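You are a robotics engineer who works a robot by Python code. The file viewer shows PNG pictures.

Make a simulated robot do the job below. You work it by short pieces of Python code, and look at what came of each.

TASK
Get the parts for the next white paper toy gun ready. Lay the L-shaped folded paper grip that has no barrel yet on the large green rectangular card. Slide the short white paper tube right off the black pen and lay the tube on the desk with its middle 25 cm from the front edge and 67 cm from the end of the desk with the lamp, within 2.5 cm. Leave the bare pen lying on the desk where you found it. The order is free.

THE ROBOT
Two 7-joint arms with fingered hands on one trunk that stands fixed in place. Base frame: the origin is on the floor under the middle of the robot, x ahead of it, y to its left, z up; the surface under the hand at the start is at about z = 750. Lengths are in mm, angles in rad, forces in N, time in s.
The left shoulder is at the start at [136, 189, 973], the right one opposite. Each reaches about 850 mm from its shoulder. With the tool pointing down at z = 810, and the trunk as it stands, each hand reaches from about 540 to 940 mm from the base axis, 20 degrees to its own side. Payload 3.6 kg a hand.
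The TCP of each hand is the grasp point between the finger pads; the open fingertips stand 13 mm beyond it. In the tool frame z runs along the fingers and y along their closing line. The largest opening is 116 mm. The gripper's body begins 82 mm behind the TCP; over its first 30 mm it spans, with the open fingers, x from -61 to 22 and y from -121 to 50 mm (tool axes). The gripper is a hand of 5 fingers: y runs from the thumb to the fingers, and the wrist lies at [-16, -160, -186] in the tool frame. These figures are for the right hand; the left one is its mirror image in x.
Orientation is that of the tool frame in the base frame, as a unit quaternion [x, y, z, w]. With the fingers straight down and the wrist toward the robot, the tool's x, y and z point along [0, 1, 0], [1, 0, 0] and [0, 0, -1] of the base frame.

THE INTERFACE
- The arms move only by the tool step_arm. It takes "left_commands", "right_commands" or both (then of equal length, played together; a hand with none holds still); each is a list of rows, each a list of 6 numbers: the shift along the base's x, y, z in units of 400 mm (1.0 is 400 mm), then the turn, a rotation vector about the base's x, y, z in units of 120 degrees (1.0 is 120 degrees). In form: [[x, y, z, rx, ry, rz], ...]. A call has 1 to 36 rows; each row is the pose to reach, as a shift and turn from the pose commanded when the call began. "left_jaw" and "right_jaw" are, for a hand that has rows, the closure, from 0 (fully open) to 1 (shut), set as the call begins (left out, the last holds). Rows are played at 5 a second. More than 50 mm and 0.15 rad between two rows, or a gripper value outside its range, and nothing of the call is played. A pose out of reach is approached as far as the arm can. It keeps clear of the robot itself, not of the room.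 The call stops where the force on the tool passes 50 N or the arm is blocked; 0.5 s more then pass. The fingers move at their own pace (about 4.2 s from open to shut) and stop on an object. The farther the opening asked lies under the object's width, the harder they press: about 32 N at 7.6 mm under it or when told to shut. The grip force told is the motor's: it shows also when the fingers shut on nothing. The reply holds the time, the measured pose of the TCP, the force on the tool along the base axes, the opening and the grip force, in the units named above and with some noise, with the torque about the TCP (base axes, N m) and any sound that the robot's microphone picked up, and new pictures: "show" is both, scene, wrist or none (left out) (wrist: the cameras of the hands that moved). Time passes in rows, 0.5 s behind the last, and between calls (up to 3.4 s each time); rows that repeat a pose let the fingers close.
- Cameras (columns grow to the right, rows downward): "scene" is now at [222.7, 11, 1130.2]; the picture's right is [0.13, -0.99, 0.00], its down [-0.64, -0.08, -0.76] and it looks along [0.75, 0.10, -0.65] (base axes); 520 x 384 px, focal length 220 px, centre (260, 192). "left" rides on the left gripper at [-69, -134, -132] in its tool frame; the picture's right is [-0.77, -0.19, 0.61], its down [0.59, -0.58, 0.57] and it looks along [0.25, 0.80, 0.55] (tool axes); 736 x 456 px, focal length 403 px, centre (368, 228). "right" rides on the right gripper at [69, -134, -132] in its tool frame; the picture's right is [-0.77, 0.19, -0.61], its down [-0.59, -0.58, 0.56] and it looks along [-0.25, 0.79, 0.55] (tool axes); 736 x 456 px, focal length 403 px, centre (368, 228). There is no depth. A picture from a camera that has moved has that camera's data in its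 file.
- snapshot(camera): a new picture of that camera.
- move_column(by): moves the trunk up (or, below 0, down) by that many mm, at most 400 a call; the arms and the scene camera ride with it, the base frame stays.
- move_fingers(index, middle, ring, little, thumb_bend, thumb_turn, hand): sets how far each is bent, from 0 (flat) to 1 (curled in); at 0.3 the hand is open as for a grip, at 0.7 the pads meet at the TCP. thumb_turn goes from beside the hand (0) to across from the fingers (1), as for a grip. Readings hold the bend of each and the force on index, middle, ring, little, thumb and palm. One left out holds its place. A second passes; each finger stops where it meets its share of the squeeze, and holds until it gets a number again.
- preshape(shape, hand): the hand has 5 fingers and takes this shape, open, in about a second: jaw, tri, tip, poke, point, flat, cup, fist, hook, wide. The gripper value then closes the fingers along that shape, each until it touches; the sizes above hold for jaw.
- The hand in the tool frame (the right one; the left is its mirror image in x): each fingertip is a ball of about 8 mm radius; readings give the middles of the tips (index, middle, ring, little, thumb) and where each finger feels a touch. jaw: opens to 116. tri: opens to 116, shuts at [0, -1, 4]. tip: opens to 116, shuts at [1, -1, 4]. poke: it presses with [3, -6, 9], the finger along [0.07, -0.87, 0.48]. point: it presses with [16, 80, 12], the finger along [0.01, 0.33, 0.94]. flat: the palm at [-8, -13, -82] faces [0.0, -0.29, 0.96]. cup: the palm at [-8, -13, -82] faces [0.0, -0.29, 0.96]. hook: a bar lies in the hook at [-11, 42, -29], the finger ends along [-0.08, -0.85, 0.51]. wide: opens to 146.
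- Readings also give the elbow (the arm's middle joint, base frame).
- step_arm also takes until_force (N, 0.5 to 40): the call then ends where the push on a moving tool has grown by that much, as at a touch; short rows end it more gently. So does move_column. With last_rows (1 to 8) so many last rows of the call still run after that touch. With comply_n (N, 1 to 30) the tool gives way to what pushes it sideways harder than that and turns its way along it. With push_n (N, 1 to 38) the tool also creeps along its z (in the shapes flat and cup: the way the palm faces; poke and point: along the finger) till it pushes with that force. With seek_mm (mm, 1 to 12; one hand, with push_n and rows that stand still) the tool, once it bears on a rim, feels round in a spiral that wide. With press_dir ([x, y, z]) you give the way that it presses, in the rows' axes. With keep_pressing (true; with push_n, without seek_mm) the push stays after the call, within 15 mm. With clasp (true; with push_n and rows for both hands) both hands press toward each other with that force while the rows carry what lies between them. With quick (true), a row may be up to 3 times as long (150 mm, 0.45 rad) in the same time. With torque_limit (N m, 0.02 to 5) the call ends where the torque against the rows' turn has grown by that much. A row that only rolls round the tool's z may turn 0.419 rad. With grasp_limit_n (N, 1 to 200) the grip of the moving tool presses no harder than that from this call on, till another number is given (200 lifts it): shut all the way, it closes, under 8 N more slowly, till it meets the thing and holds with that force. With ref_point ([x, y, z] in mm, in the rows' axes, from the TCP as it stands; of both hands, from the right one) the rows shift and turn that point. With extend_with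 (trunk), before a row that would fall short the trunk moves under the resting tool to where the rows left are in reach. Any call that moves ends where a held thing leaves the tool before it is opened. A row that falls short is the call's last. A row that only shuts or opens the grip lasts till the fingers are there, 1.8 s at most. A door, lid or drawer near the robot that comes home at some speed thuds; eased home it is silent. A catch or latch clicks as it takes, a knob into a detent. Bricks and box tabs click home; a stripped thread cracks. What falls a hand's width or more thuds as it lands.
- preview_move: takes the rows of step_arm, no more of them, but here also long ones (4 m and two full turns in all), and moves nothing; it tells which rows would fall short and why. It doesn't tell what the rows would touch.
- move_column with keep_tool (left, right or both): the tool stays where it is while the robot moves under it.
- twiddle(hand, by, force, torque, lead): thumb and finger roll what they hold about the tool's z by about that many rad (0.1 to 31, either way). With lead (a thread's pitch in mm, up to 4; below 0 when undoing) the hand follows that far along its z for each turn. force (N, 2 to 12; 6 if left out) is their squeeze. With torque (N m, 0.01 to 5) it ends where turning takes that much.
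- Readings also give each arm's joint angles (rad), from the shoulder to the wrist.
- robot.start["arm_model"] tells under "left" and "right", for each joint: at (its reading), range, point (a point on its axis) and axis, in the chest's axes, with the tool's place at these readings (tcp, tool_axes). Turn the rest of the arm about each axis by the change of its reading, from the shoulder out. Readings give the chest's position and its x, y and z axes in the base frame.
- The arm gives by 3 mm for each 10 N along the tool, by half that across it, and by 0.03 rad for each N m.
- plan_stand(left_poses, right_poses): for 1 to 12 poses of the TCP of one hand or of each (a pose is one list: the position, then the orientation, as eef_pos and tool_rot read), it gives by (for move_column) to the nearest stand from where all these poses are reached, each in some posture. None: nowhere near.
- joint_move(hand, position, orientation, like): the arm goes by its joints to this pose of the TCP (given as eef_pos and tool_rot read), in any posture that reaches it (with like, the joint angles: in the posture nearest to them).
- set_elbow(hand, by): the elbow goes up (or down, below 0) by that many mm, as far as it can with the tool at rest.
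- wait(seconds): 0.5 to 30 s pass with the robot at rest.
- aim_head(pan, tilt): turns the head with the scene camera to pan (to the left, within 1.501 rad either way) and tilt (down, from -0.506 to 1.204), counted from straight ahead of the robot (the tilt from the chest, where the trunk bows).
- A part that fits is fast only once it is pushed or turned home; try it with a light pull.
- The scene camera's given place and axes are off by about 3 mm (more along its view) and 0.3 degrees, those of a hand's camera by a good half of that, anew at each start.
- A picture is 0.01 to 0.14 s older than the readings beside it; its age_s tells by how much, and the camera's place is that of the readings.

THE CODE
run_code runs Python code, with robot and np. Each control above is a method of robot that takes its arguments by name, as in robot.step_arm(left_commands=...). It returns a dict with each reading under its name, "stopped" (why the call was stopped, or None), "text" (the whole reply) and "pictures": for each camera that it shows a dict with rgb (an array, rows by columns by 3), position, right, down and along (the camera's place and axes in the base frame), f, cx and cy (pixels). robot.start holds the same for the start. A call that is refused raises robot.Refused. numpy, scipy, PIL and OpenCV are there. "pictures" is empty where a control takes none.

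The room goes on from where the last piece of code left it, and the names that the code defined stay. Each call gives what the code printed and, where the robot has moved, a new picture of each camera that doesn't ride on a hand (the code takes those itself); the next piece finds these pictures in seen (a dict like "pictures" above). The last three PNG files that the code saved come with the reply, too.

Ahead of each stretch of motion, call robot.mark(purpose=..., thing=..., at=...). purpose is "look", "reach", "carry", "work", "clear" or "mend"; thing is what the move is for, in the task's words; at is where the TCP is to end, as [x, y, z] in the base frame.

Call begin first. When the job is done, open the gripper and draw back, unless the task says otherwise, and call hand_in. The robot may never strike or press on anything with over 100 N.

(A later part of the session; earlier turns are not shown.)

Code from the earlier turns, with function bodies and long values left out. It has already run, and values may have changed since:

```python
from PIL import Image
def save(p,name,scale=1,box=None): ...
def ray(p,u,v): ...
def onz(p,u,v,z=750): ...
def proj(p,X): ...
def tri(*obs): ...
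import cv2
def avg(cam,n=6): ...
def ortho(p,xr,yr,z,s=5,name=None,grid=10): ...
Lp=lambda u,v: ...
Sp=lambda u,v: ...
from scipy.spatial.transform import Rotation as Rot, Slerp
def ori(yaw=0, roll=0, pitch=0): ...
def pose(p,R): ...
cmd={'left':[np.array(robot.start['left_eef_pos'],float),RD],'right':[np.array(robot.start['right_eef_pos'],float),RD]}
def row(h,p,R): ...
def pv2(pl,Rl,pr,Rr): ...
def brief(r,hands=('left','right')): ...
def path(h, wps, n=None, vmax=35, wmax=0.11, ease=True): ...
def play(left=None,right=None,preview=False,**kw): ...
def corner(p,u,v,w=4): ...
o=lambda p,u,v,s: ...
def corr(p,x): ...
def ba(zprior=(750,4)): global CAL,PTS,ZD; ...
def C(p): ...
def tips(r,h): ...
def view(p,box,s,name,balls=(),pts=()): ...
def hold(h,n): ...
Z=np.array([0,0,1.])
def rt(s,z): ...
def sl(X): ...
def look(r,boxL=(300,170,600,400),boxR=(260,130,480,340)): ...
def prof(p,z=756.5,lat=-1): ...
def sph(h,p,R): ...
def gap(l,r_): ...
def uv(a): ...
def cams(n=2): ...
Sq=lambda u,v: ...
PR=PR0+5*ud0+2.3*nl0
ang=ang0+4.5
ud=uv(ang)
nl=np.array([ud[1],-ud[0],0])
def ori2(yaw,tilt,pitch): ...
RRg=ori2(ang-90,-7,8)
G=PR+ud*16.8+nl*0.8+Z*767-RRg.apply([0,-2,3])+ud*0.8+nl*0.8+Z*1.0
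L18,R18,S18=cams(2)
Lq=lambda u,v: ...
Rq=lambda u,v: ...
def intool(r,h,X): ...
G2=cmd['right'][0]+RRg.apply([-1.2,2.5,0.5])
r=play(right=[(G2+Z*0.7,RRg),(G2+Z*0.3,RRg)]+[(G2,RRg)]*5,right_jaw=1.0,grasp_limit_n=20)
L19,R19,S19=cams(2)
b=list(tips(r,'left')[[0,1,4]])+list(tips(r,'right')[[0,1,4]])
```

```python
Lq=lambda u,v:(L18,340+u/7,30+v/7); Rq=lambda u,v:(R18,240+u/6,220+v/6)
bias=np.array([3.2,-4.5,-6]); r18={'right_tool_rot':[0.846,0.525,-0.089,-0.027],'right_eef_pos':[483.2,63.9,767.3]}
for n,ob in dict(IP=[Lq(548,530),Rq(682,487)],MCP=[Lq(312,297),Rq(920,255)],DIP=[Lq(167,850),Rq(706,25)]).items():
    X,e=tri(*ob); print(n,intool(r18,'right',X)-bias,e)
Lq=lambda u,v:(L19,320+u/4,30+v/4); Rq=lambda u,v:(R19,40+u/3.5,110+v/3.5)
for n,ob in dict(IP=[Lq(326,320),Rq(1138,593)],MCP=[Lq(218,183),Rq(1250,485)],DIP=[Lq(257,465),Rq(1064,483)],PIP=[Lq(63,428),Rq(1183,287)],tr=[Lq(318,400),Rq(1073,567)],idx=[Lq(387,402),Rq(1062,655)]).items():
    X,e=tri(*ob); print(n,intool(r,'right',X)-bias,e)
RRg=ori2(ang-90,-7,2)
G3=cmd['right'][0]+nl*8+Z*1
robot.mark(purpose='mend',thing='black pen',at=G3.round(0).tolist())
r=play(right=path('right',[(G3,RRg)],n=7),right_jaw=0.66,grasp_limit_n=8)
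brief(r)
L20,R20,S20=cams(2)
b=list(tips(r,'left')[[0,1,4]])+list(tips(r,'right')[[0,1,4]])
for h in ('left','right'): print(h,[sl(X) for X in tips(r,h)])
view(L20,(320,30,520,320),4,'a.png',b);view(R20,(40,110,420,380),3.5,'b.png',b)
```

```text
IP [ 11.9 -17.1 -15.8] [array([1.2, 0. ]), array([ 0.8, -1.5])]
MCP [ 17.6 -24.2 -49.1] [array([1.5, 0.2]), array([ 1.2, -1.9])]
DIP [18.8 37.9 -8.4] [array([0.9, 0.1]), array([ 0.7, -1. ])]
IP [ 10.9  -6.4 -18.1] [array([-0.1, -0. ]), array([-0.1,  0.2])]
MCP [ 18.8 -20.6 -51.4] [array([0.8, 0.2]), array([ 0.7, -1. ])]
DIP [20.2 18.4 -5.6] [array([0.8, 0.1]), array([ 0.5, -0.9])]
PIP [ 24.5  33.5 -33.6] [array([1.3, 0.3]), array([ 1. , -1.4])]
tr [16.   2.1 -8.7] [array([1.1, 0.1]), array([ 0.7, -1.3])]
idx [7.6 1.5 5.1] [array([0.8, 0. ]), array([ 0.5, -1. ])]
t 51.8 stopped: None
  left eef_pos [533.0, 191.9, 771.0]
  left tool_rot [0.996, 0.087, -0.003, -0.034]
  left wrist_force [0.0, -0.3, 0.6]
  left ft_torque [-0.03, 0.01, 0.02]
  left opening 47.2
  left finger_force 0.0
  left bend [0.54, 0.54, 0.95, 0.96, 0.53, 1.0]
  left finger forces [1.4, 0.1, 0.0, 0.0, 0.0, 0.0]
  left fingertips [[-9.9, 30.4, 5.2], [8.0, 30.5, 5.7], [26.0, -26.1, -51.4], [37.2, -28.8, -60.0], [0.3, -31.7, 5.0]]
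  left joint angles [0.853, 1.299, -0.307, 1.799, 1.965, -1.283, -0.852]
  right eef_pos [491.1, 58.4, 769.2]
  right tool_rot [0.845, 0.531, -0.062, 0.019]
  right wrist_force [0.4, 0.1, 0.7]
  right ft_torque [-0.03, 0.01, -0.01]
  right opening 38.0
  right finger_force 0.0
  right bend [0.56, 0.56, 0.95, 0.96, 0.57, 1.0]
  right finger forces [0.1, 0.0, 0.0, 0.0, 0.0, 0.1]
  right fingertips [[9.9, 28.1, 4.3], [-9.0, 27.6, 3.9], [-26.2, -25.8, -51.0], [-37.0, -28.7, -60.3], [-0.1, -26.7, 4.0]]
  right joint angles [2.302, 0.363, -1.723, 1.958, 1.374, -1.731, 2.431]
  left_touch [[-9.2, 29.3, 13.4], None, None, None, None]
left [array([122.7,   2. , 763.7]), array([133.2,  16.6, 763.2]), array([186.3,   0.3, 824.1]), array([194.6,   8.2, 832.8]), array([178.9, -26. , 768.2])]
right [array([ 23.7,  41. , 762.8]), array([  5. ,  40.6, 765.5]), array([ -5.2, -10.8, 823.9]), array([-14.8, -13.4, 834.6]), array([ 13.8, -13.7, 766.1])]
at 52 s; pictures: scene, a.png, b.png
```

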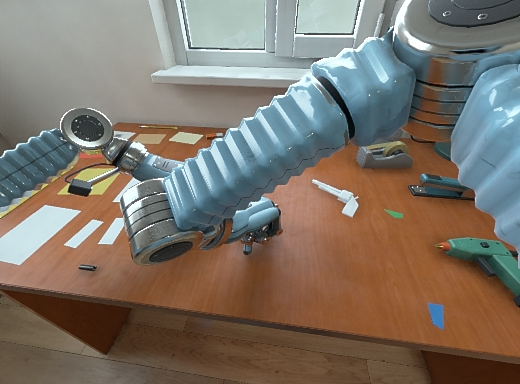

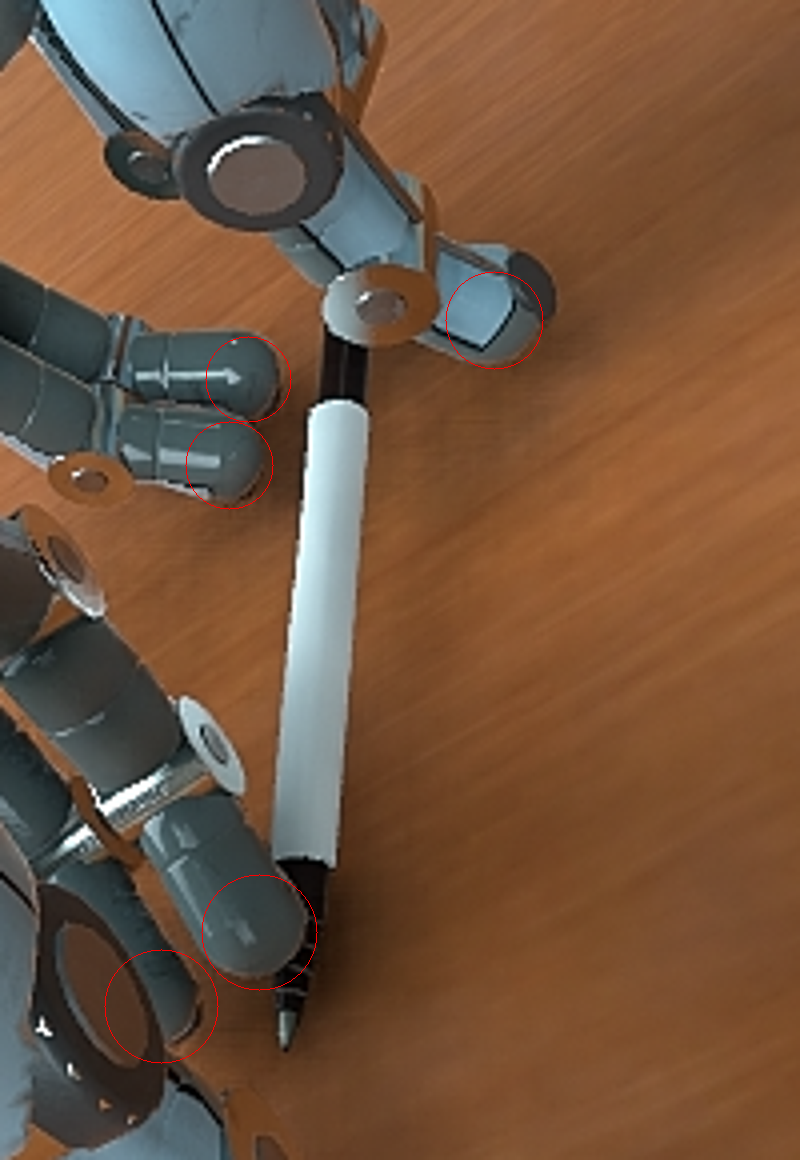

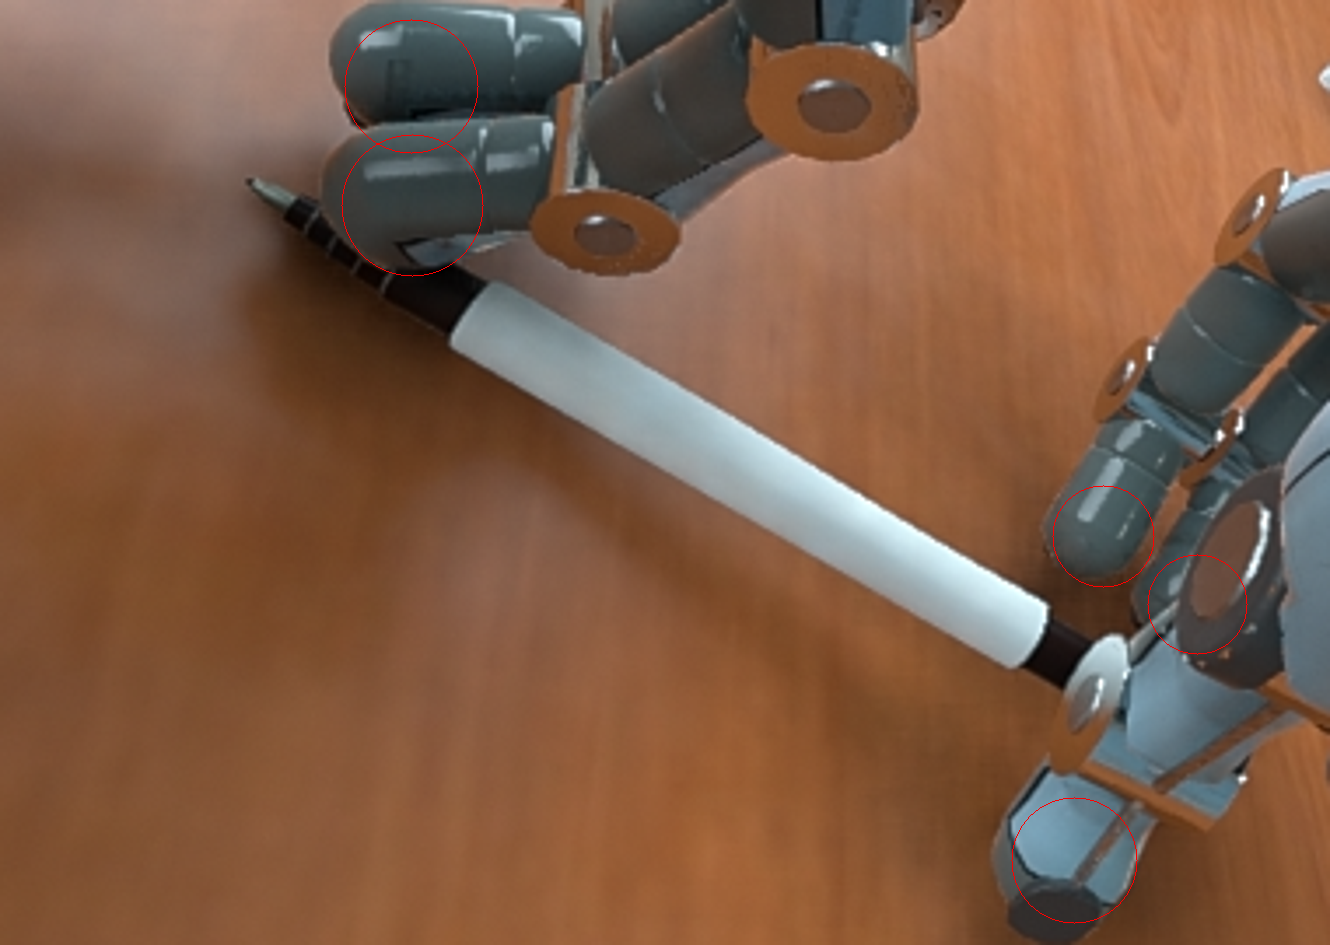

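```python
Lq=lambda u,v:(L20,320+u/4,30+v/4); Rq=lambda u,v:(R20,40+u/3.5,110+v/3.5)
M={}
for n,ob in dict(tr=[Lq(338,418),Rq(1030,636)],tf=[Lq(305,868),Rq(470,314)],tip=[Lq(285,1048),Rq(250,181)],idx=[Lq(222,459),Rq(1096,528)],th=[Lq(492,318),Rq(1064,858)],lidx=[Lq(252,920),Rq(394,200)]).items():
    X,e=tri(*ob); M[n]=intool(r,'right',X); print(n,sl(X),M[n],e)
bias=(M['idx']-r['right_fingertips'][0]+M['th']-r['right_fingertips'][4])/2
print(bias,M['tr']-bias,M['tf']-bias)
```

```text
tr [ 34.7   5.5 773.2] [19.7 -7.7 -6.2] [array([1.6, 0.4]), array([ 1.4, -1.8])]
tf [110.6  -0.3 759.6] [ 96.7 -12.9  -2.1] [array([1.3, 0.3]), array([ 1.3, -1.4])]
tip [136.4  -1.7 755.5] [122.8 -14.2  -1.2] [array([1.5, 0.3]), array([ 1.5, -1.5])]
idx [ 27.8  37.  767.3] [13.4 24.  -0.5] [array([1. , 0.3]), array([ 0.9, -1. ])]
th [ 17.1 -16.1 769. ] [  2.8 -29.2   0.9] [array([0.8, 0.1]), array([ 0.6, -0.9])]
lidx [123.7  -1.6 768.2] [108.6 -14.5 -12.1] [array([1.9, 0.5]), array([ 1.9, -2. ])]
[ 3.2 -3.3 -4. ] [16.5 -4.4 -2.3] [93.5 -9.7  1.9]
at 52 s; pictures: none, as the robot has not moved
```

```python
Xtr=cmd['right'][0]+RRg.apply(M['tr']-bias)
RRg=ori2(ang-90+4,-10,2)
G4=Xtr-RRg.apply([13.8,-17,0])
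robot.mark(purpose='reach',thing='black pen',at=G4.round(0).tolist())
r=play(right=path('right',[(G4,RRg)],n=4),right_jaw=0.61)
brief(r,['right'])
L21,R21,S21=cams(2)
b=list(tips(r,'left')[[0,1,4]])+list(tips(r,'right')[[0,1,4]])
view(L21,(320,40,480,180),7,'a.png',b);view(R21,(240,230,420,410),6,'b.png',b)
```

```text
t 53.0 stopped: None
  right eef_pos [506.9, 56.8, 771.8]
  right tool_rot [0.825, 0.557, -0.084, 0.034]
  right wrist_force [0.0, -0.1, -0.4]
  right ft_torque [0.02, -0.02, 0.0]
  right opening 44.1
  right finger_force 0.0
  right bend [0.54, 0.54, 0.95, 0.96, 0.55, 1.0]
  right finger forces [0.0, 0.0, 0.0, 0.0, 0.0, 0.0]
  right fingertips [[10.4, 30.3, 4.6], [-9.9, 30.4, 4.9], [-26.2, -25.8, -51.0], [-37.0, -28.7, -60.3], [0.2, -30.3, 4.5]]
  right joint angles [2.304, 0.379, -1.738, 1.93, 1.346, -1.709, 2.307]
  left_touch [[-8.6, 30.7, 13.2], None, None, None, None]
at 53 s; pictures: scene, a.png, b.png
```

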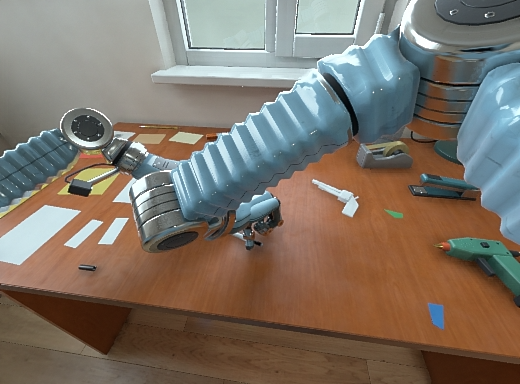

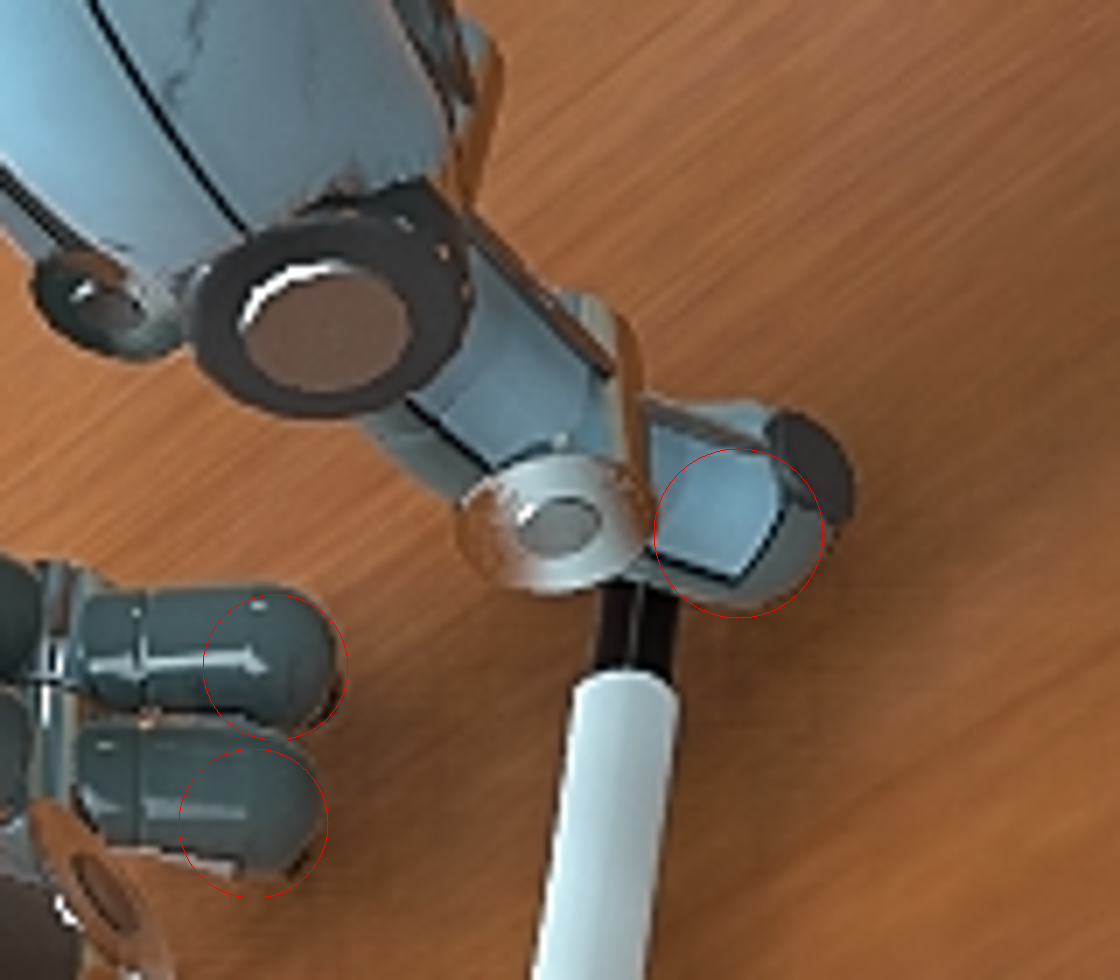

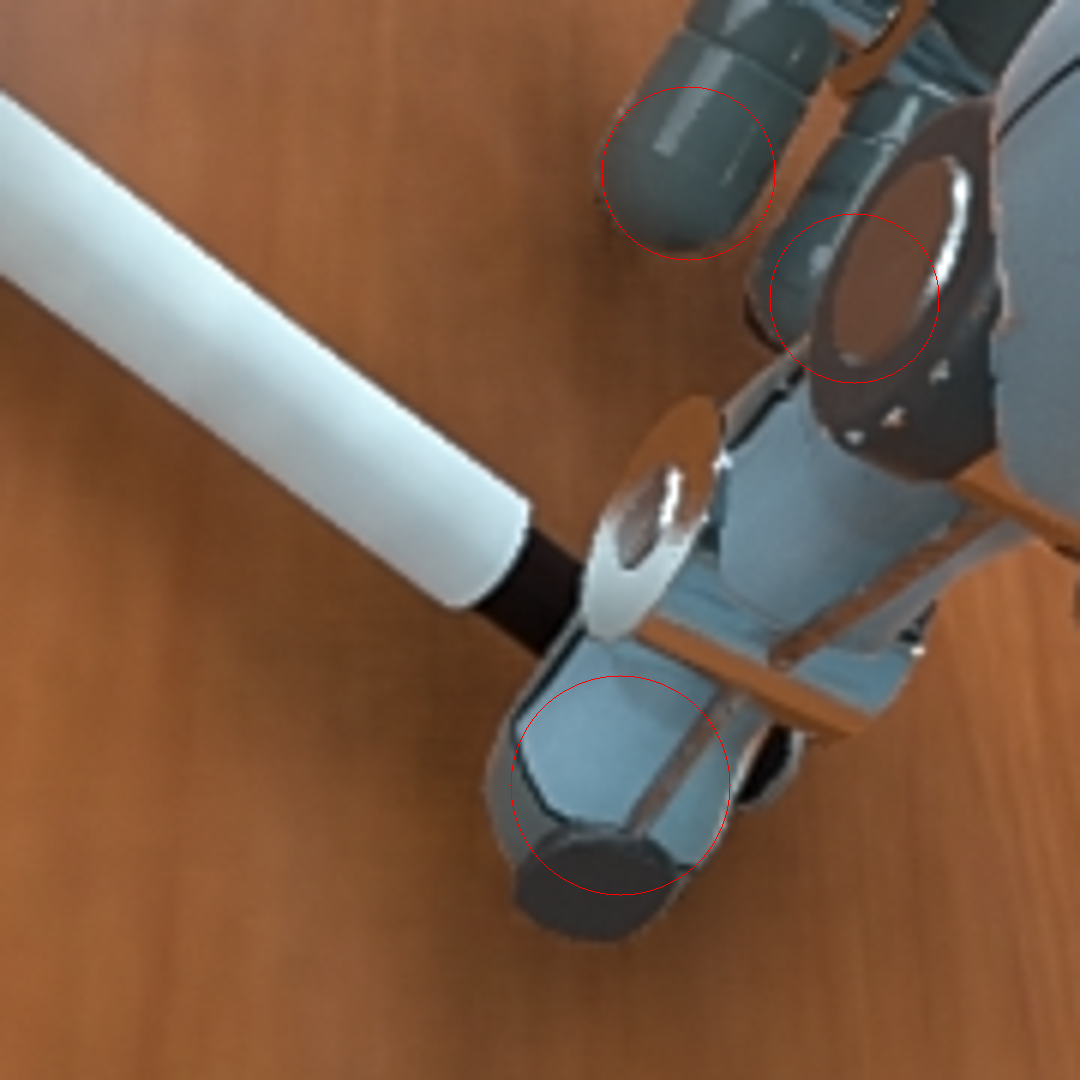

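```python
Lq=lambda u,v:(L21,320+u/7,40+v/7); Rq=lambda u,v:(R21,240+u/6,230+v/6)
M={}
for n,ob in dict(tr=[Lq(625,705),Rq(492,555)],idx=[Lq(250,802),Rq(684,166)],th=[Lq(745,518),Rq(604,790)]).items():
    X,e=tri(*ob); M[n]=intool(r,'right',X); print(n,sl(X),M[n],e)
bias=(M['idx']-r['right_fingertips'][0]+M['th']-r['right_fingertips'][4])/2
print(bias,M['tr']-bias)
r=robot.move_fingers(index=0.74,middle=0.74,hand='right')
print(r['text'])
L22,R22,S22=cams(2)
b=list(tips(r,'left')[[0,1,4]])+list(tips(r,'right')[[0,1,4]])
view(L22,(320,40,480,180),7,'a.png',b);view(R22,(240,230,420,410),6,'b.png',b)
```

```text
tr [ 33.8   7.1 766.4] [ 16.1 -19.8   3.3] [array([0.5, 0.1]), array([ 0.5, -0.6])]
idx [ 34.8  51.5 769.7] [13.3 24.5 -1.1] [array([0.5, 0.2]), array([ 0.5, -0.5])]
th [ 21.2  -6.8 772.7] [  3.6 -34.7  -0.2] [array([0.4, 0. ]), array([ 0.3, -0.4])]
[ 3.2 -5.1 -5.2] [ 12.9 -14.7   8.6]
clock: 54.4
left_eef_pos: [533.1, 192.0, 770.8]
left_tool_rot: [0.996, 0.087, -0.003, -0.034]
left_wrist_force: [-0.1, 0.2, 0.3]
left_mean force: [-0.03, 0.41, 0.82]
left_ft_torque: [0.04, 0.03, 0.01]
left_opening: 47.5
left_finger_force: 0.1
left_shape: tri
left_bend: [0.54, 0.54, 0.95, 0.96, 0.53, 1.0]
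left_finger forces: [1.0, 0.0, 0.0, 0.1, 0.0, 0.0]
left_fingertips: [[-8.3, 30.4, 5.1], [8.0, 30.5, 5.7], [26.0, -26.1, -51.4], [37.2, -28.8, -60.0], [0.3, -31.7, 5.0]]
left_touch: [[-9.8, 29.7, 14.3], -, -, -, -]
left_joint angles: [0.853, 1.299, -0.307, 1.799, 1.965, -1.283, -0.852]
left_elbow: [272.7, 464.8, 905.9]
right_eef_pos: [506.7, 56.9, 771.6]
right_tool_rot: [0.825, 0.558, -0.084, 0.035]
right_wrist_force: [0.2, 0.0, 0.9]
right_mean force: [0.05, -0.19, 0.09]
right_ft_torque: [-0.01, 0.0, -0.02]
right_opening: 32.6
right_finger_force: 0.1
right_shape: fingers
right_bend: [0.65, 0.64, 0.95, 0.96, 0.55, 1.0]
right_finger forces: [0.0, 0.0, 0.1, 0.0, 0.0, 0.0]
right_fingertips: [[9.8, 15.9, 1.5], [-9.6, 16.7, 2.5], [-26.2, -25.8, -51.0], [-37.0, -28.7, -60.3], [0.2, -30.3, 4.5]]
right_joint angles: [2.304, 0.379, -1.738, 1.93, 1.346, -1.709, 2.309]
right_elbow: [424.6, -117.2, 1100.9]
trunk travel left (down, up): [-165.0, 597.0]
chest position: [95.2, 0.5, 972.8]
chest axes: [[0.9478, -0.0001, -0.3189], [0.0, 1.0, -0.0004], [0.3189, 0.0003, 0.9478]]
head pan, tilt: [0.129, 0.705]
at 55 s; pictures: scene, a.png, b.png
```

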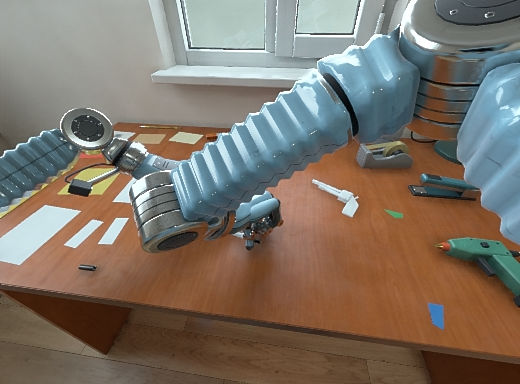

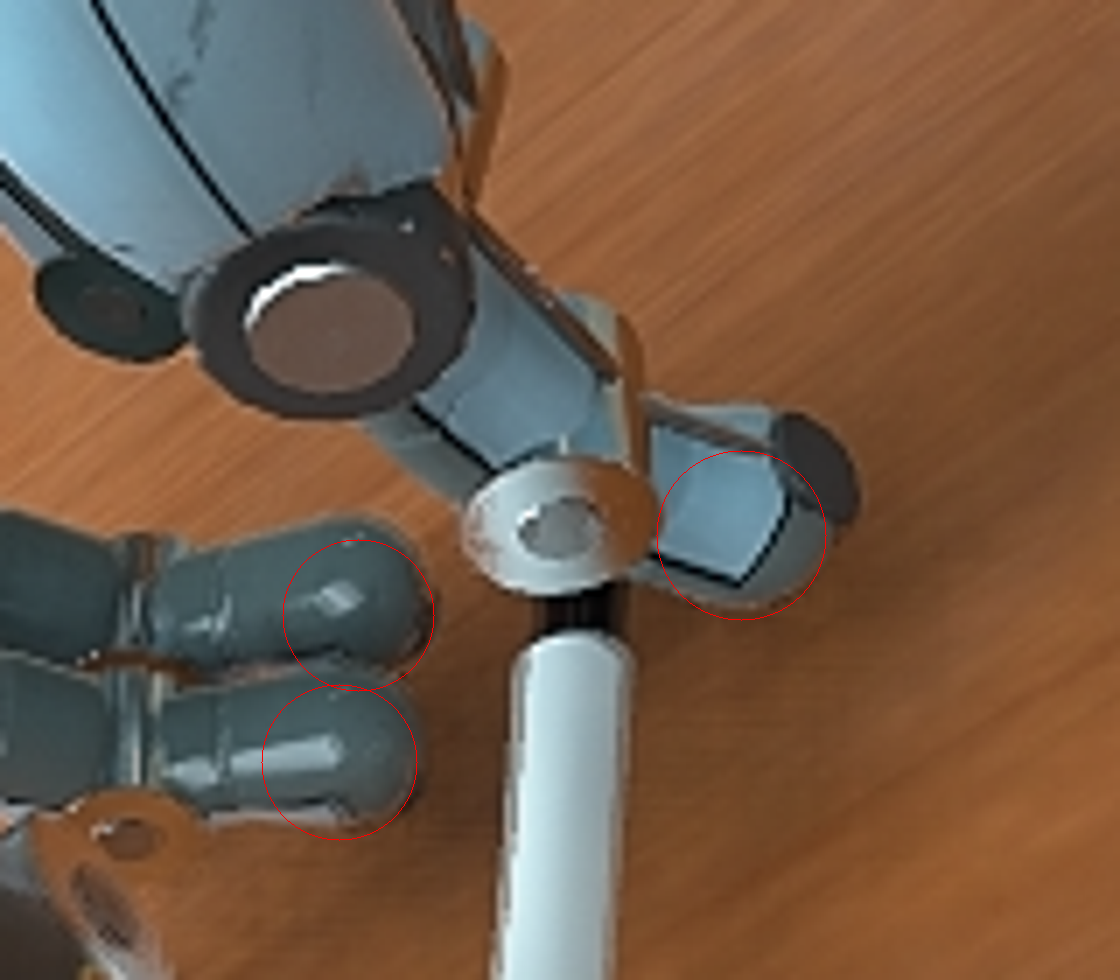

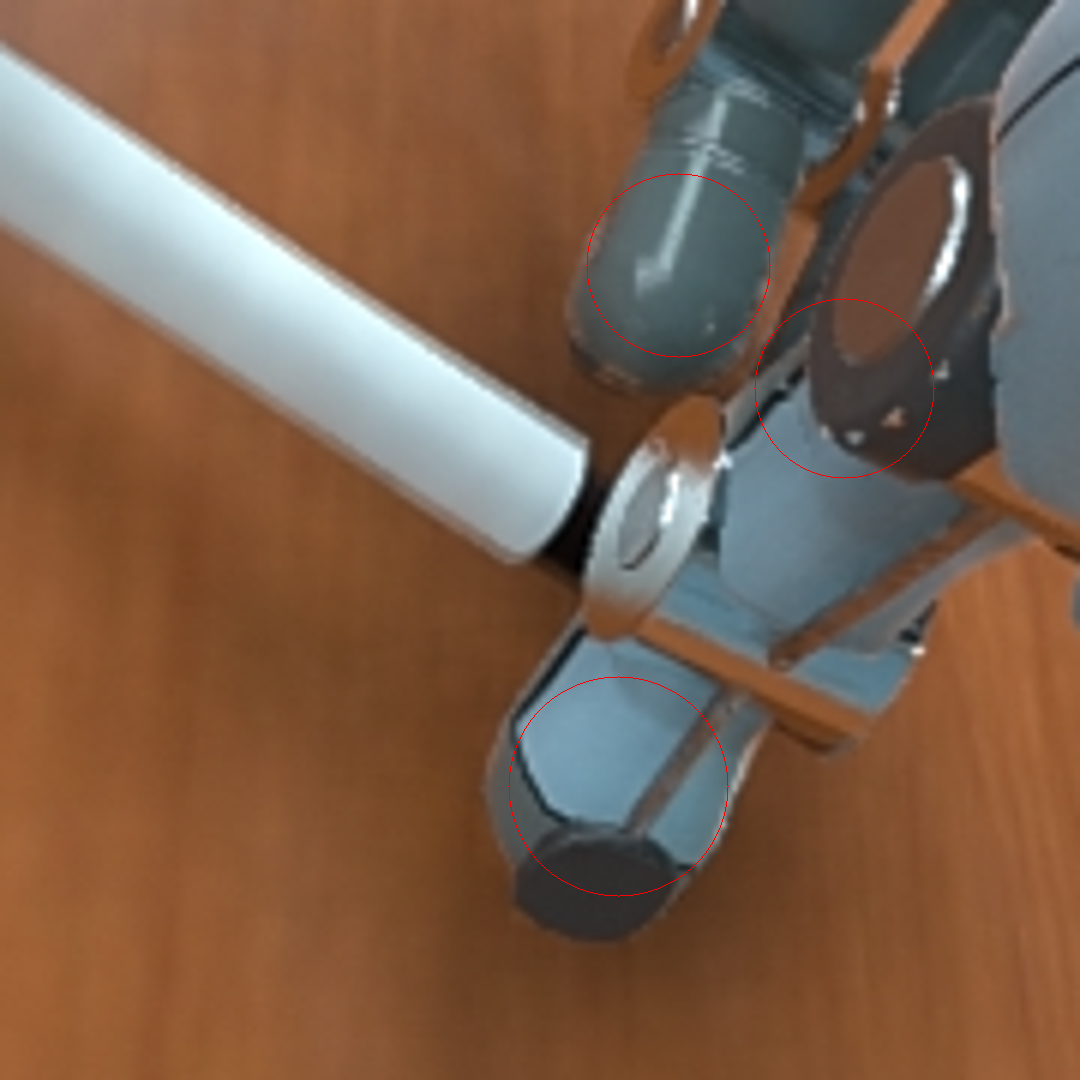

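```python
def track(n=10,cam='right',box=(270,260,390,390)):
    ims=[]
    for i in range(n):
        q=robot.snapshot(camera=cam); p=q['pictures'][cam]
        im=np.asarray(p['rgb']).astype(np.uint8)
        col=im[240:360,300].astype(float); m=(col[:,2]>col[:,0]*0.9)&(col[:,2]>90)
        print(q.get('clock'),round(240+np.nonzero(m)[0].mean(),1) if m.any() else None,end=' | ')
        ims.append(cv2.resize(im[box[1]:box[3],box[0]:box[2]],None,fx=2.5,fy=2.5,interpolation=cv2.INTER_CUBIC))
    Image.fromarray(np.vstack([np.hstack(ims[:n//2]),np.hstack(ims[n//2:])])).save('a.png'); return q
q=track(10); print(q['text'])
```

```text
None 298.0 | None 298.0 | None 298.0 | None 298.0 | None 298.0 | None 298.0 | None 298.0 | None 298.0 | None 298.0 | None 298.0 | taken
at 55 s; pictures: a.png
```

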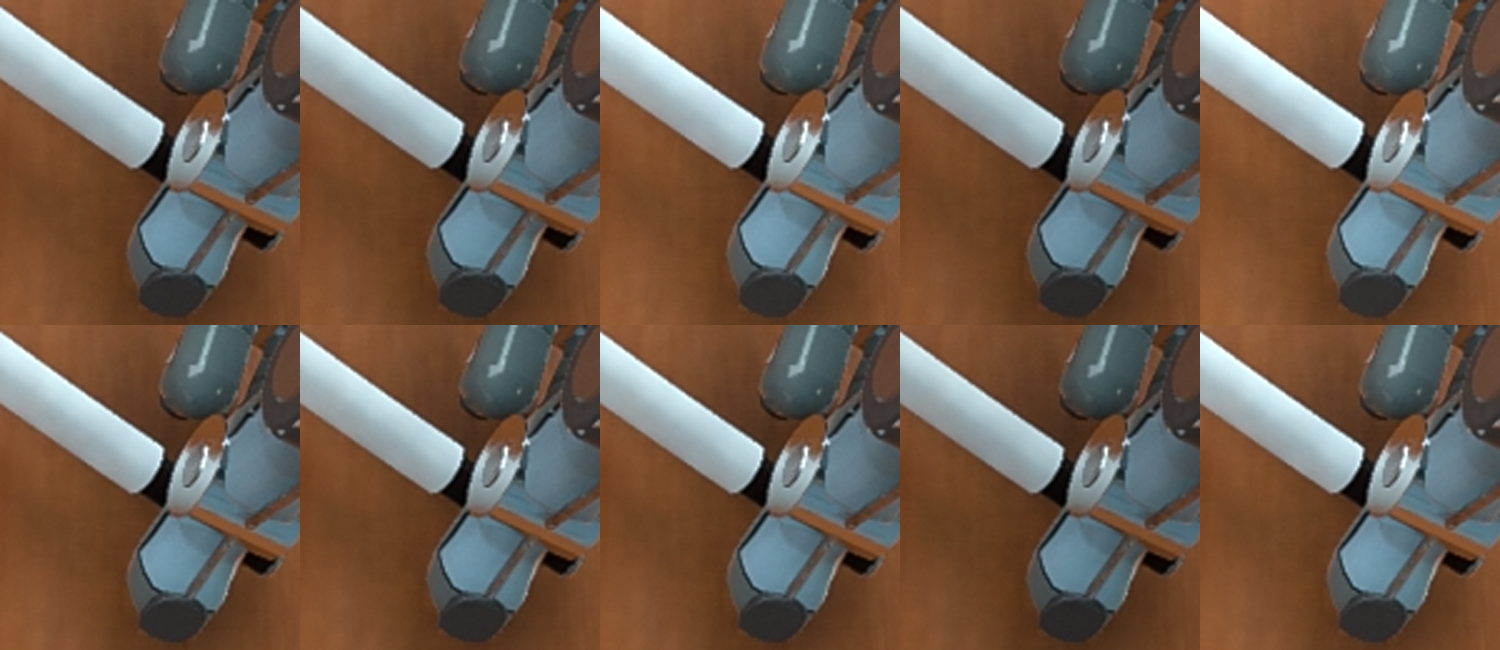

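```python
robot.mark(purpose='work',thing='black pen',at=[533,192,770])
def one(cam):
    p=robot.snapshot(camera=cam)['pictures'][cam];p=dict(p);p['cam']=cam;return C(p)
def strip(ps,box,s): return np.hstack([cv2.resize(np.asarray(p['rgb'])[box[1]:box[3],box[0]:box[2]].astype(np.uint8),None,fx=s,fy=s,interpolation=cv2.INTER_CUBIC) for p in ps])
r=play(left=hold('left',4),push_n=4,press_dir=[0,0,-1],keep_pressing=True)
brief(r)
Rs=[one('right') for _ in range(4)];Ls=[one('left')]
Image.fromarray(strip(Rs,(270,260,390,390),3)).save('c.png')
L23,R23=Ls[-1],one('right')
b=list(tips(r,'left')[[0,1,4]])+list(tips(r,'right')[[0,1,4]])
view(L23,(320,40,480,180),7,'a.png',b);view(R23,(240,230,420,410),6,'b.png',b)
```

```text
t 56.3 stopped: None
  left eef_pos [532.6, 191.9, 770.0]
  left tool_rot [0.996, 0.087, -0.002, -0.032]
  left wrist_force [0.0, 0.1, 4.5]
  left ft_torque [-0.14, 0.01, 0.02]
  left opening 46.6
  left finger_force 0.0
  left bend [0.55, 0.54, 0.95, 0.96, 0.53, 1.0]
  left finger forces [4.3, 0.0, 0.0, 0.0, 0.0, 0.0]
  left fingertips [[-8.8, 29.7, 5.3], [8.0, 30.5, 5.7], [26.0, -26.1, -51.4], [37.2, -28.8, -60.0], [0.3, -31.7, 5.0]]
  left joint angles [0.846, 1.297, -0.305, 1.799, 1.965, -1.278, -0.855]
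  right eef_pos [506.6, 57.0, 771.7]
  right tool_rot [0.825, 0.558, -0.084, 0.035]
  right wrist_force [-0.6, 0.3, 1.7]
  right ft_torque [0.01, 0.0, 0.02]
  right opening 14.7
  right finger_force 0.1
  right bend [0.74, 0.74, 0.95, 0.96, 0.65, 1.0]
  right finger forces [0.0, 0.0, 0.1, 0.0, 0.0, 0.1]
  right fingertips [[6.2, -1.8, -1.1], [-10.6, -2.5, -2.6], [-26.2, -25.8, -51.0], [-37.0, -28.7, -60.3], [0.2, -31.5, 4.2]]
  right joint angles [2.302, 0.379, -1.738, 1.93, 1.346, -1.709, 2.309]
  left_touch [[-8.2, 29.4, 12.5], None, None, None, None]
at 56 s; pictures: scene, c.png, a.png, b.png
```

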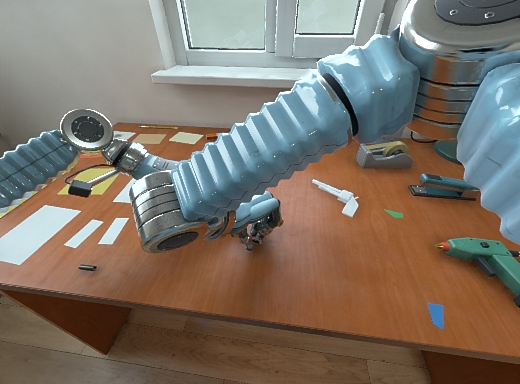

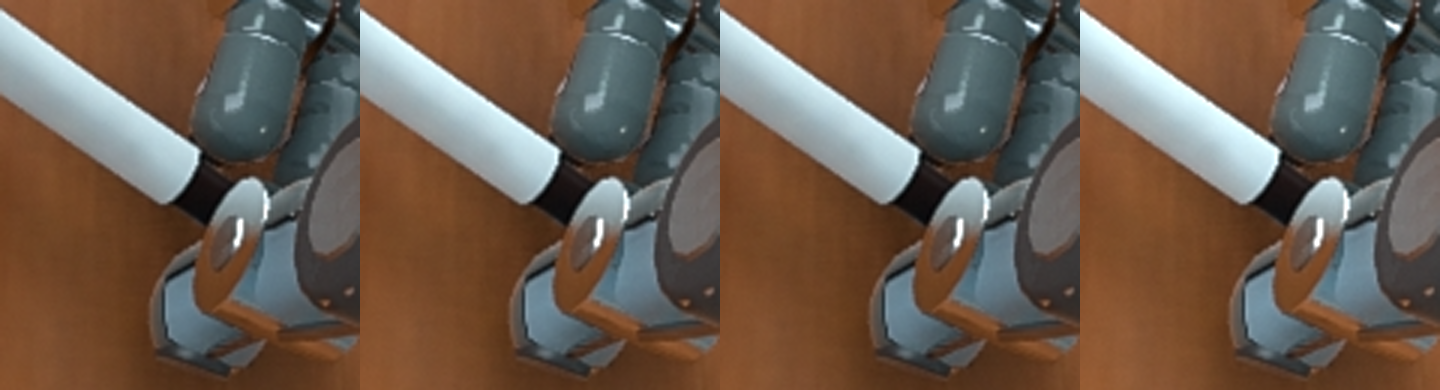

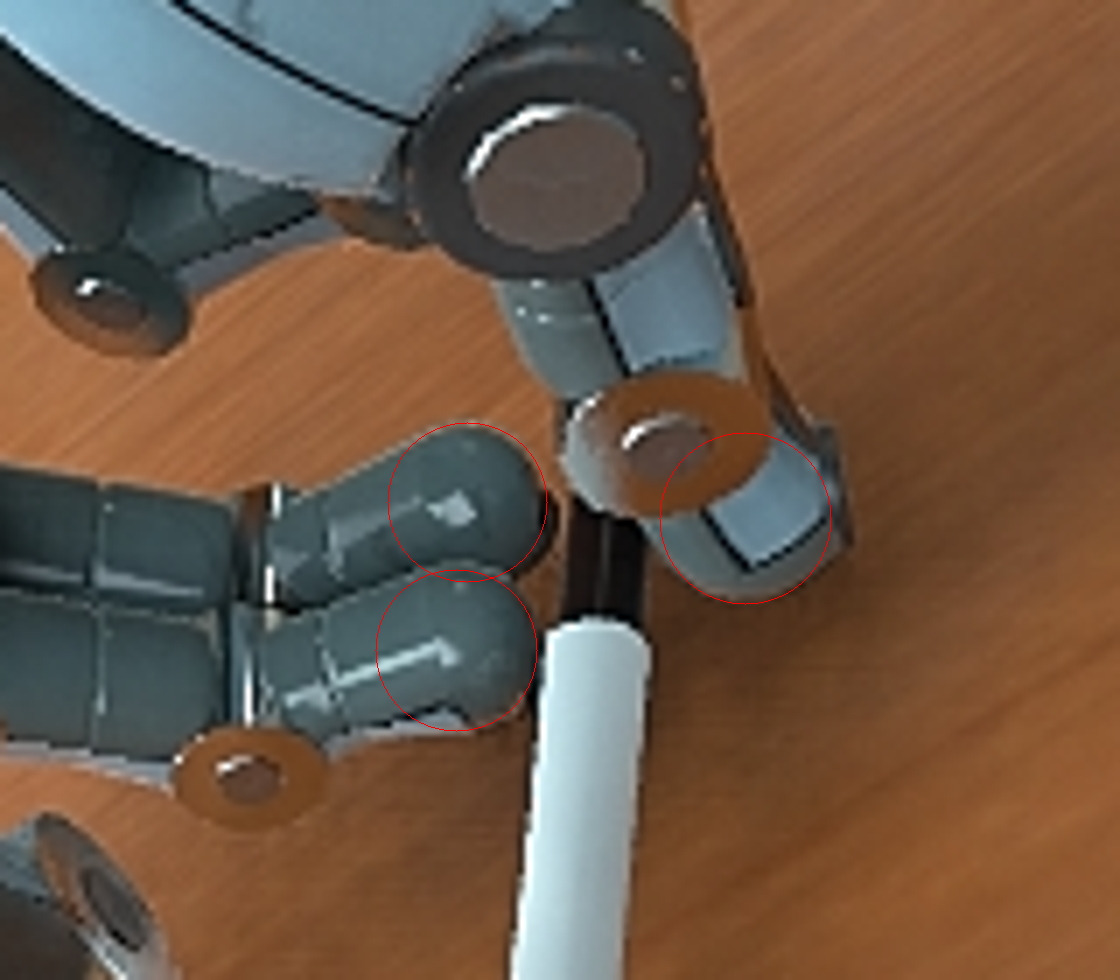

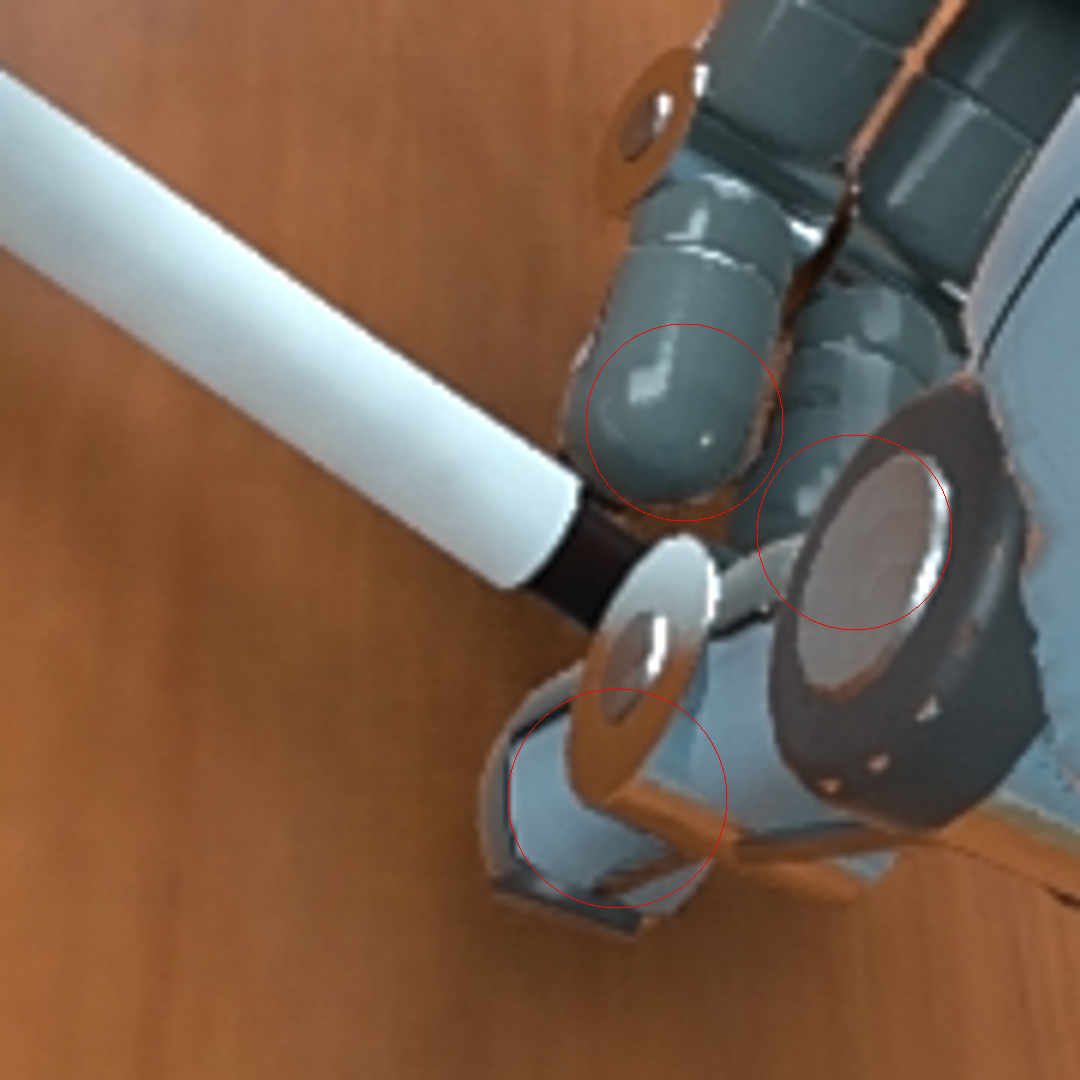

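```python
Lq=lambda u,v:(L23,320+u/7,40+v/7); Rq=lambda u,v:(R23,240+u/6,230+v/6)
M={}
for n,ob in dict(tr=[Lq(597,652),Rq(541,535)],idx=[Lq(457,643),Rq(665,407)],th=[Lq(752,516),Rq(597,800)],IP=[Lq(668,448),Rq(638,667)],DIP=[Lq(250,780),Rq(645,127)]).items():
    X,e=tri(*ob); M[n]=intool(r,'right',X); print(n,sl(X),M[n],e)
bias=(M['idx']-r['right_fingertips'][0]+M['th']-r['right_fingertips'][4])/2
print(bias,{k:M[k]-bias for k in M})
```

```text
tr [ 34.    5.8 772.3] [ 15.3 -20.8  -2.6] [array([0.2, 0.1]), array([ 0.3, -0.3])]
idx [ 30.9  20.5 776. ] [10.5 -6.5 -6.1] [array([0.2, 0.1]), array([ 0.2, -0.2])]
th [ 20.1  -6.7 770.7] [  2.9 -34.2   1.8] [array([0.2, 0. ]), array([ 0.3, -0.3])]
IP [ 33.8 -13.  790. ] [ 13.3 -40.3 -19.5] [array([-0.,  0.]), array([0., 0.])]
DIP [ 44.4  39.5 778.6] [ 21.9  13.2 -11.4] [array([0.6, 0.2]), array([ 0.7, -0.6])]
[ 3.5 -3.7 -3.7] {'tr': array([ 11.8, -17.2,   1.1]), 'idx': array([ 7. , -2.8, -2.4]), 'th': array([ -0.6, -30.5,   5.5]), 'IP': array([  9.8, -36.6, -15.8]), 'DIP': array([18.4, 16.9, -7.8])}
at 56 s; pictures: none, as the robot has not moved
```

```python
robot.mark(purpose='reach',thing='black pen',at=cmd['right'][0].round(0).tolist())
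r=robot.move_fingers(index=0.82,middle=0.82,hand='right')
brief(r,['right'])
if max(r['right_finger forces'])<3:
    r=robot.wait(seconds=1.0); brief(r,['right'])
L24,R24=one('left'),one('right')
b=list(tips(r,'left')[[0,1,4]])+list(tips(r,'right')[[0,1,4]])
view(L24,(320,40,480,180),7,'a.png',b);view(R24,(240,230,420,410),6,'b.png',b)
```

```text
t 57.6 stopped: None
  right eef_pos [506.8, 56.9, 771.7]
  right tool_rot [0.826, 0.557, -0.084, 0.035]
  right wrist_force [-0.2, -0.6, -0.1]
  right ft_torque [0.02, -0.05, -0.03]
  right opening 9.2
  right finger_force 4.3
  right bend [0.78, 0.78, 0.95, 0.96, 0.65, 1.0]
  right finger forces [4.4, 0.1, 0.0, 0.1, 3.9, 0.0]
  right fingertips [[4.8, -12.5, -6.3], [-11.4, -9.6, -7.9], [-26.2, -25.8, -51.0], [-37.0, -28.7, -60.3], [0.0, -34.4, 5.1]]
  right joint angles [2.302, 0.379, -1.738, 1.93, 1.346, -1.709, 2.309]
  left_touch [[-8.9, 30.0, 13.1], None, None, None, None]
  right_touch [[8.6, -19.8, 0.2], None, None, None, [-0.8, -28.4, 1.1]]
at 58 s; pictures: scene, a.png, b.png
```

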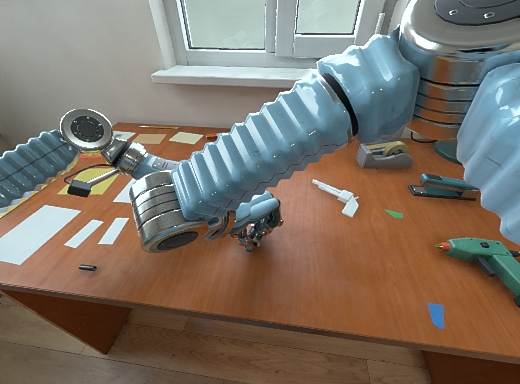

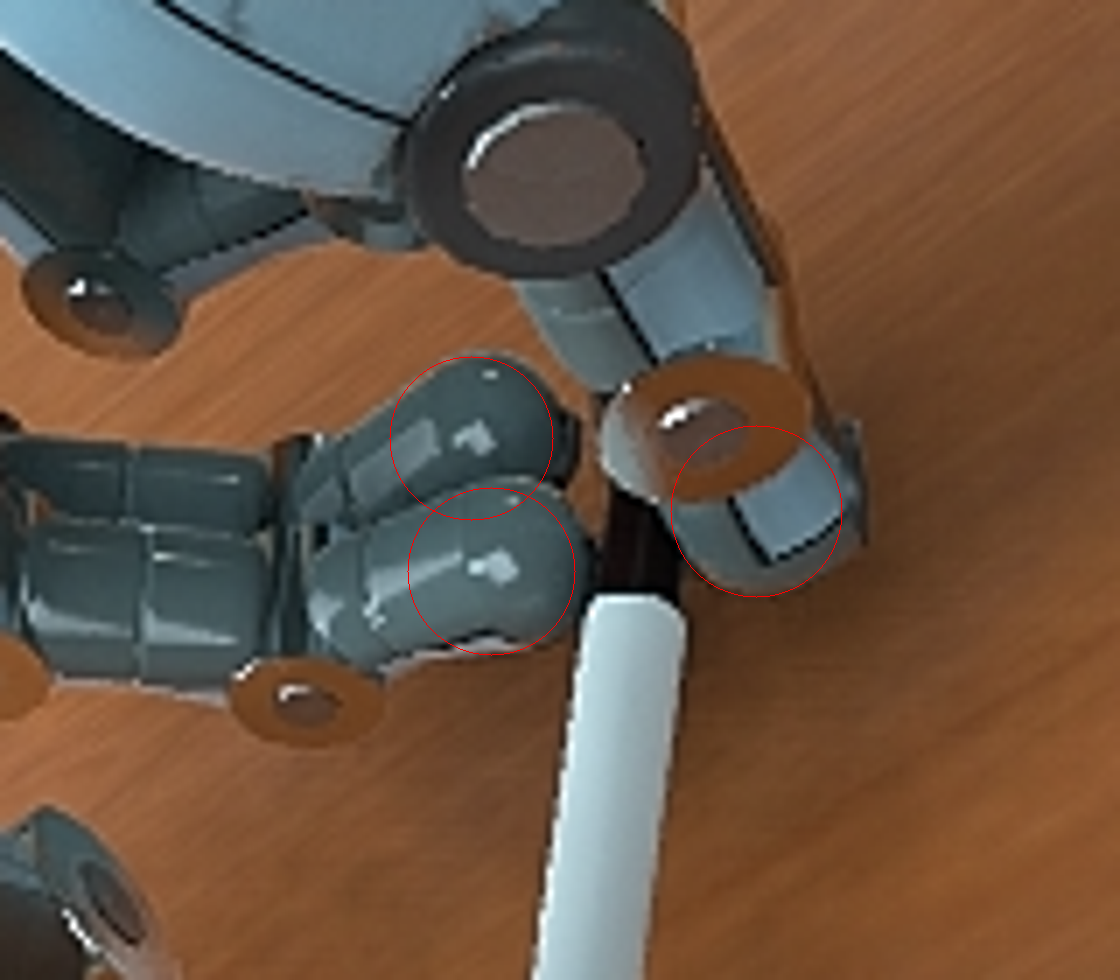

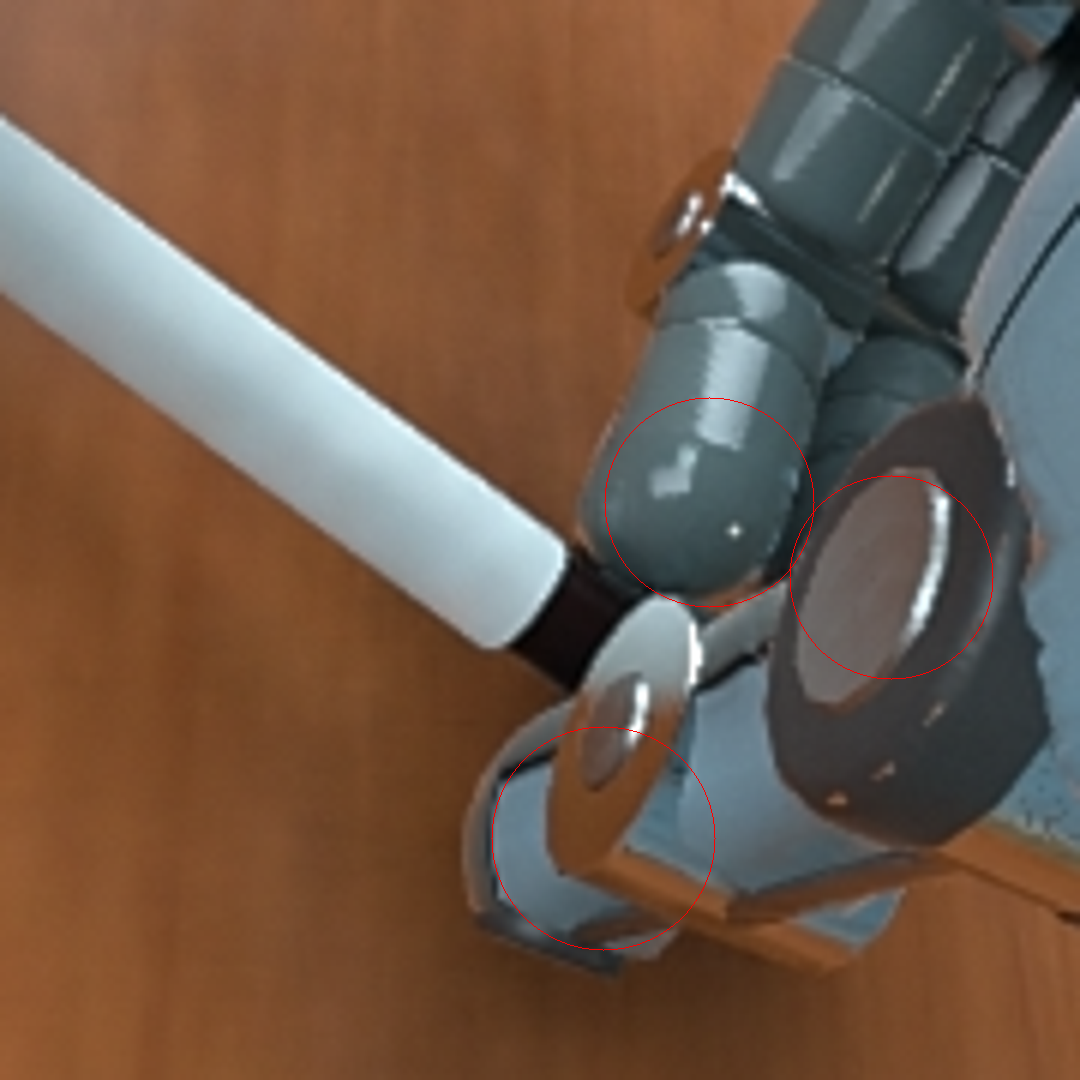

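```python
r=robot.wait(seconds=0.6); brief(r,['right'])
L25,R25=one('left'),one('right')
b=list(tips(r,'left')[[0,1,4]])+list(tips(r,'right')[[0,1,4]])
view(L25,(340,50,460,170),8,'a.png',b);view(R25,(240,230,420,410),6,'b.png',b)
```

```text
t 58.2 stopped: None
  right eef_pos [506.7, 57.0, 771.7]
  right tool_rot [0.826, 0.557, -0.084, 0.035]
  right wrist_force [0.7, -0.3, 0.5]
  right ft_torque [-0.03, -0.03, -0.05]
  right opening 9.2
  right finger_force 4.5
  right bend [0.78, 0.79, 0.95, 0.96, 0.65, 1.0]
  right finger forces [4.7, 0.1, 0.0, 0.1, 3.9, 0.1]
  right fingertips [[4.8, -12.5, -6.3], [-11.0, -12.4, -9.1], [-26.2, -25.8, -51.0], [-37.0, -28.7, -60.3], [0.0, -34.4, 5.1]]
  right joint angles [2.302, 0.379, -1.738, 1.93, 1.346, -1.709, 2.309]
  left_touch [[-7.8, 29.4, 13.2], None, None, None, None]
  right_touch [[8.8, -20.0, -0.3], None, None, None, [-0.7, -27.3, 2.7]]
at 58 s; pictures: scene, a.png, b.png
```

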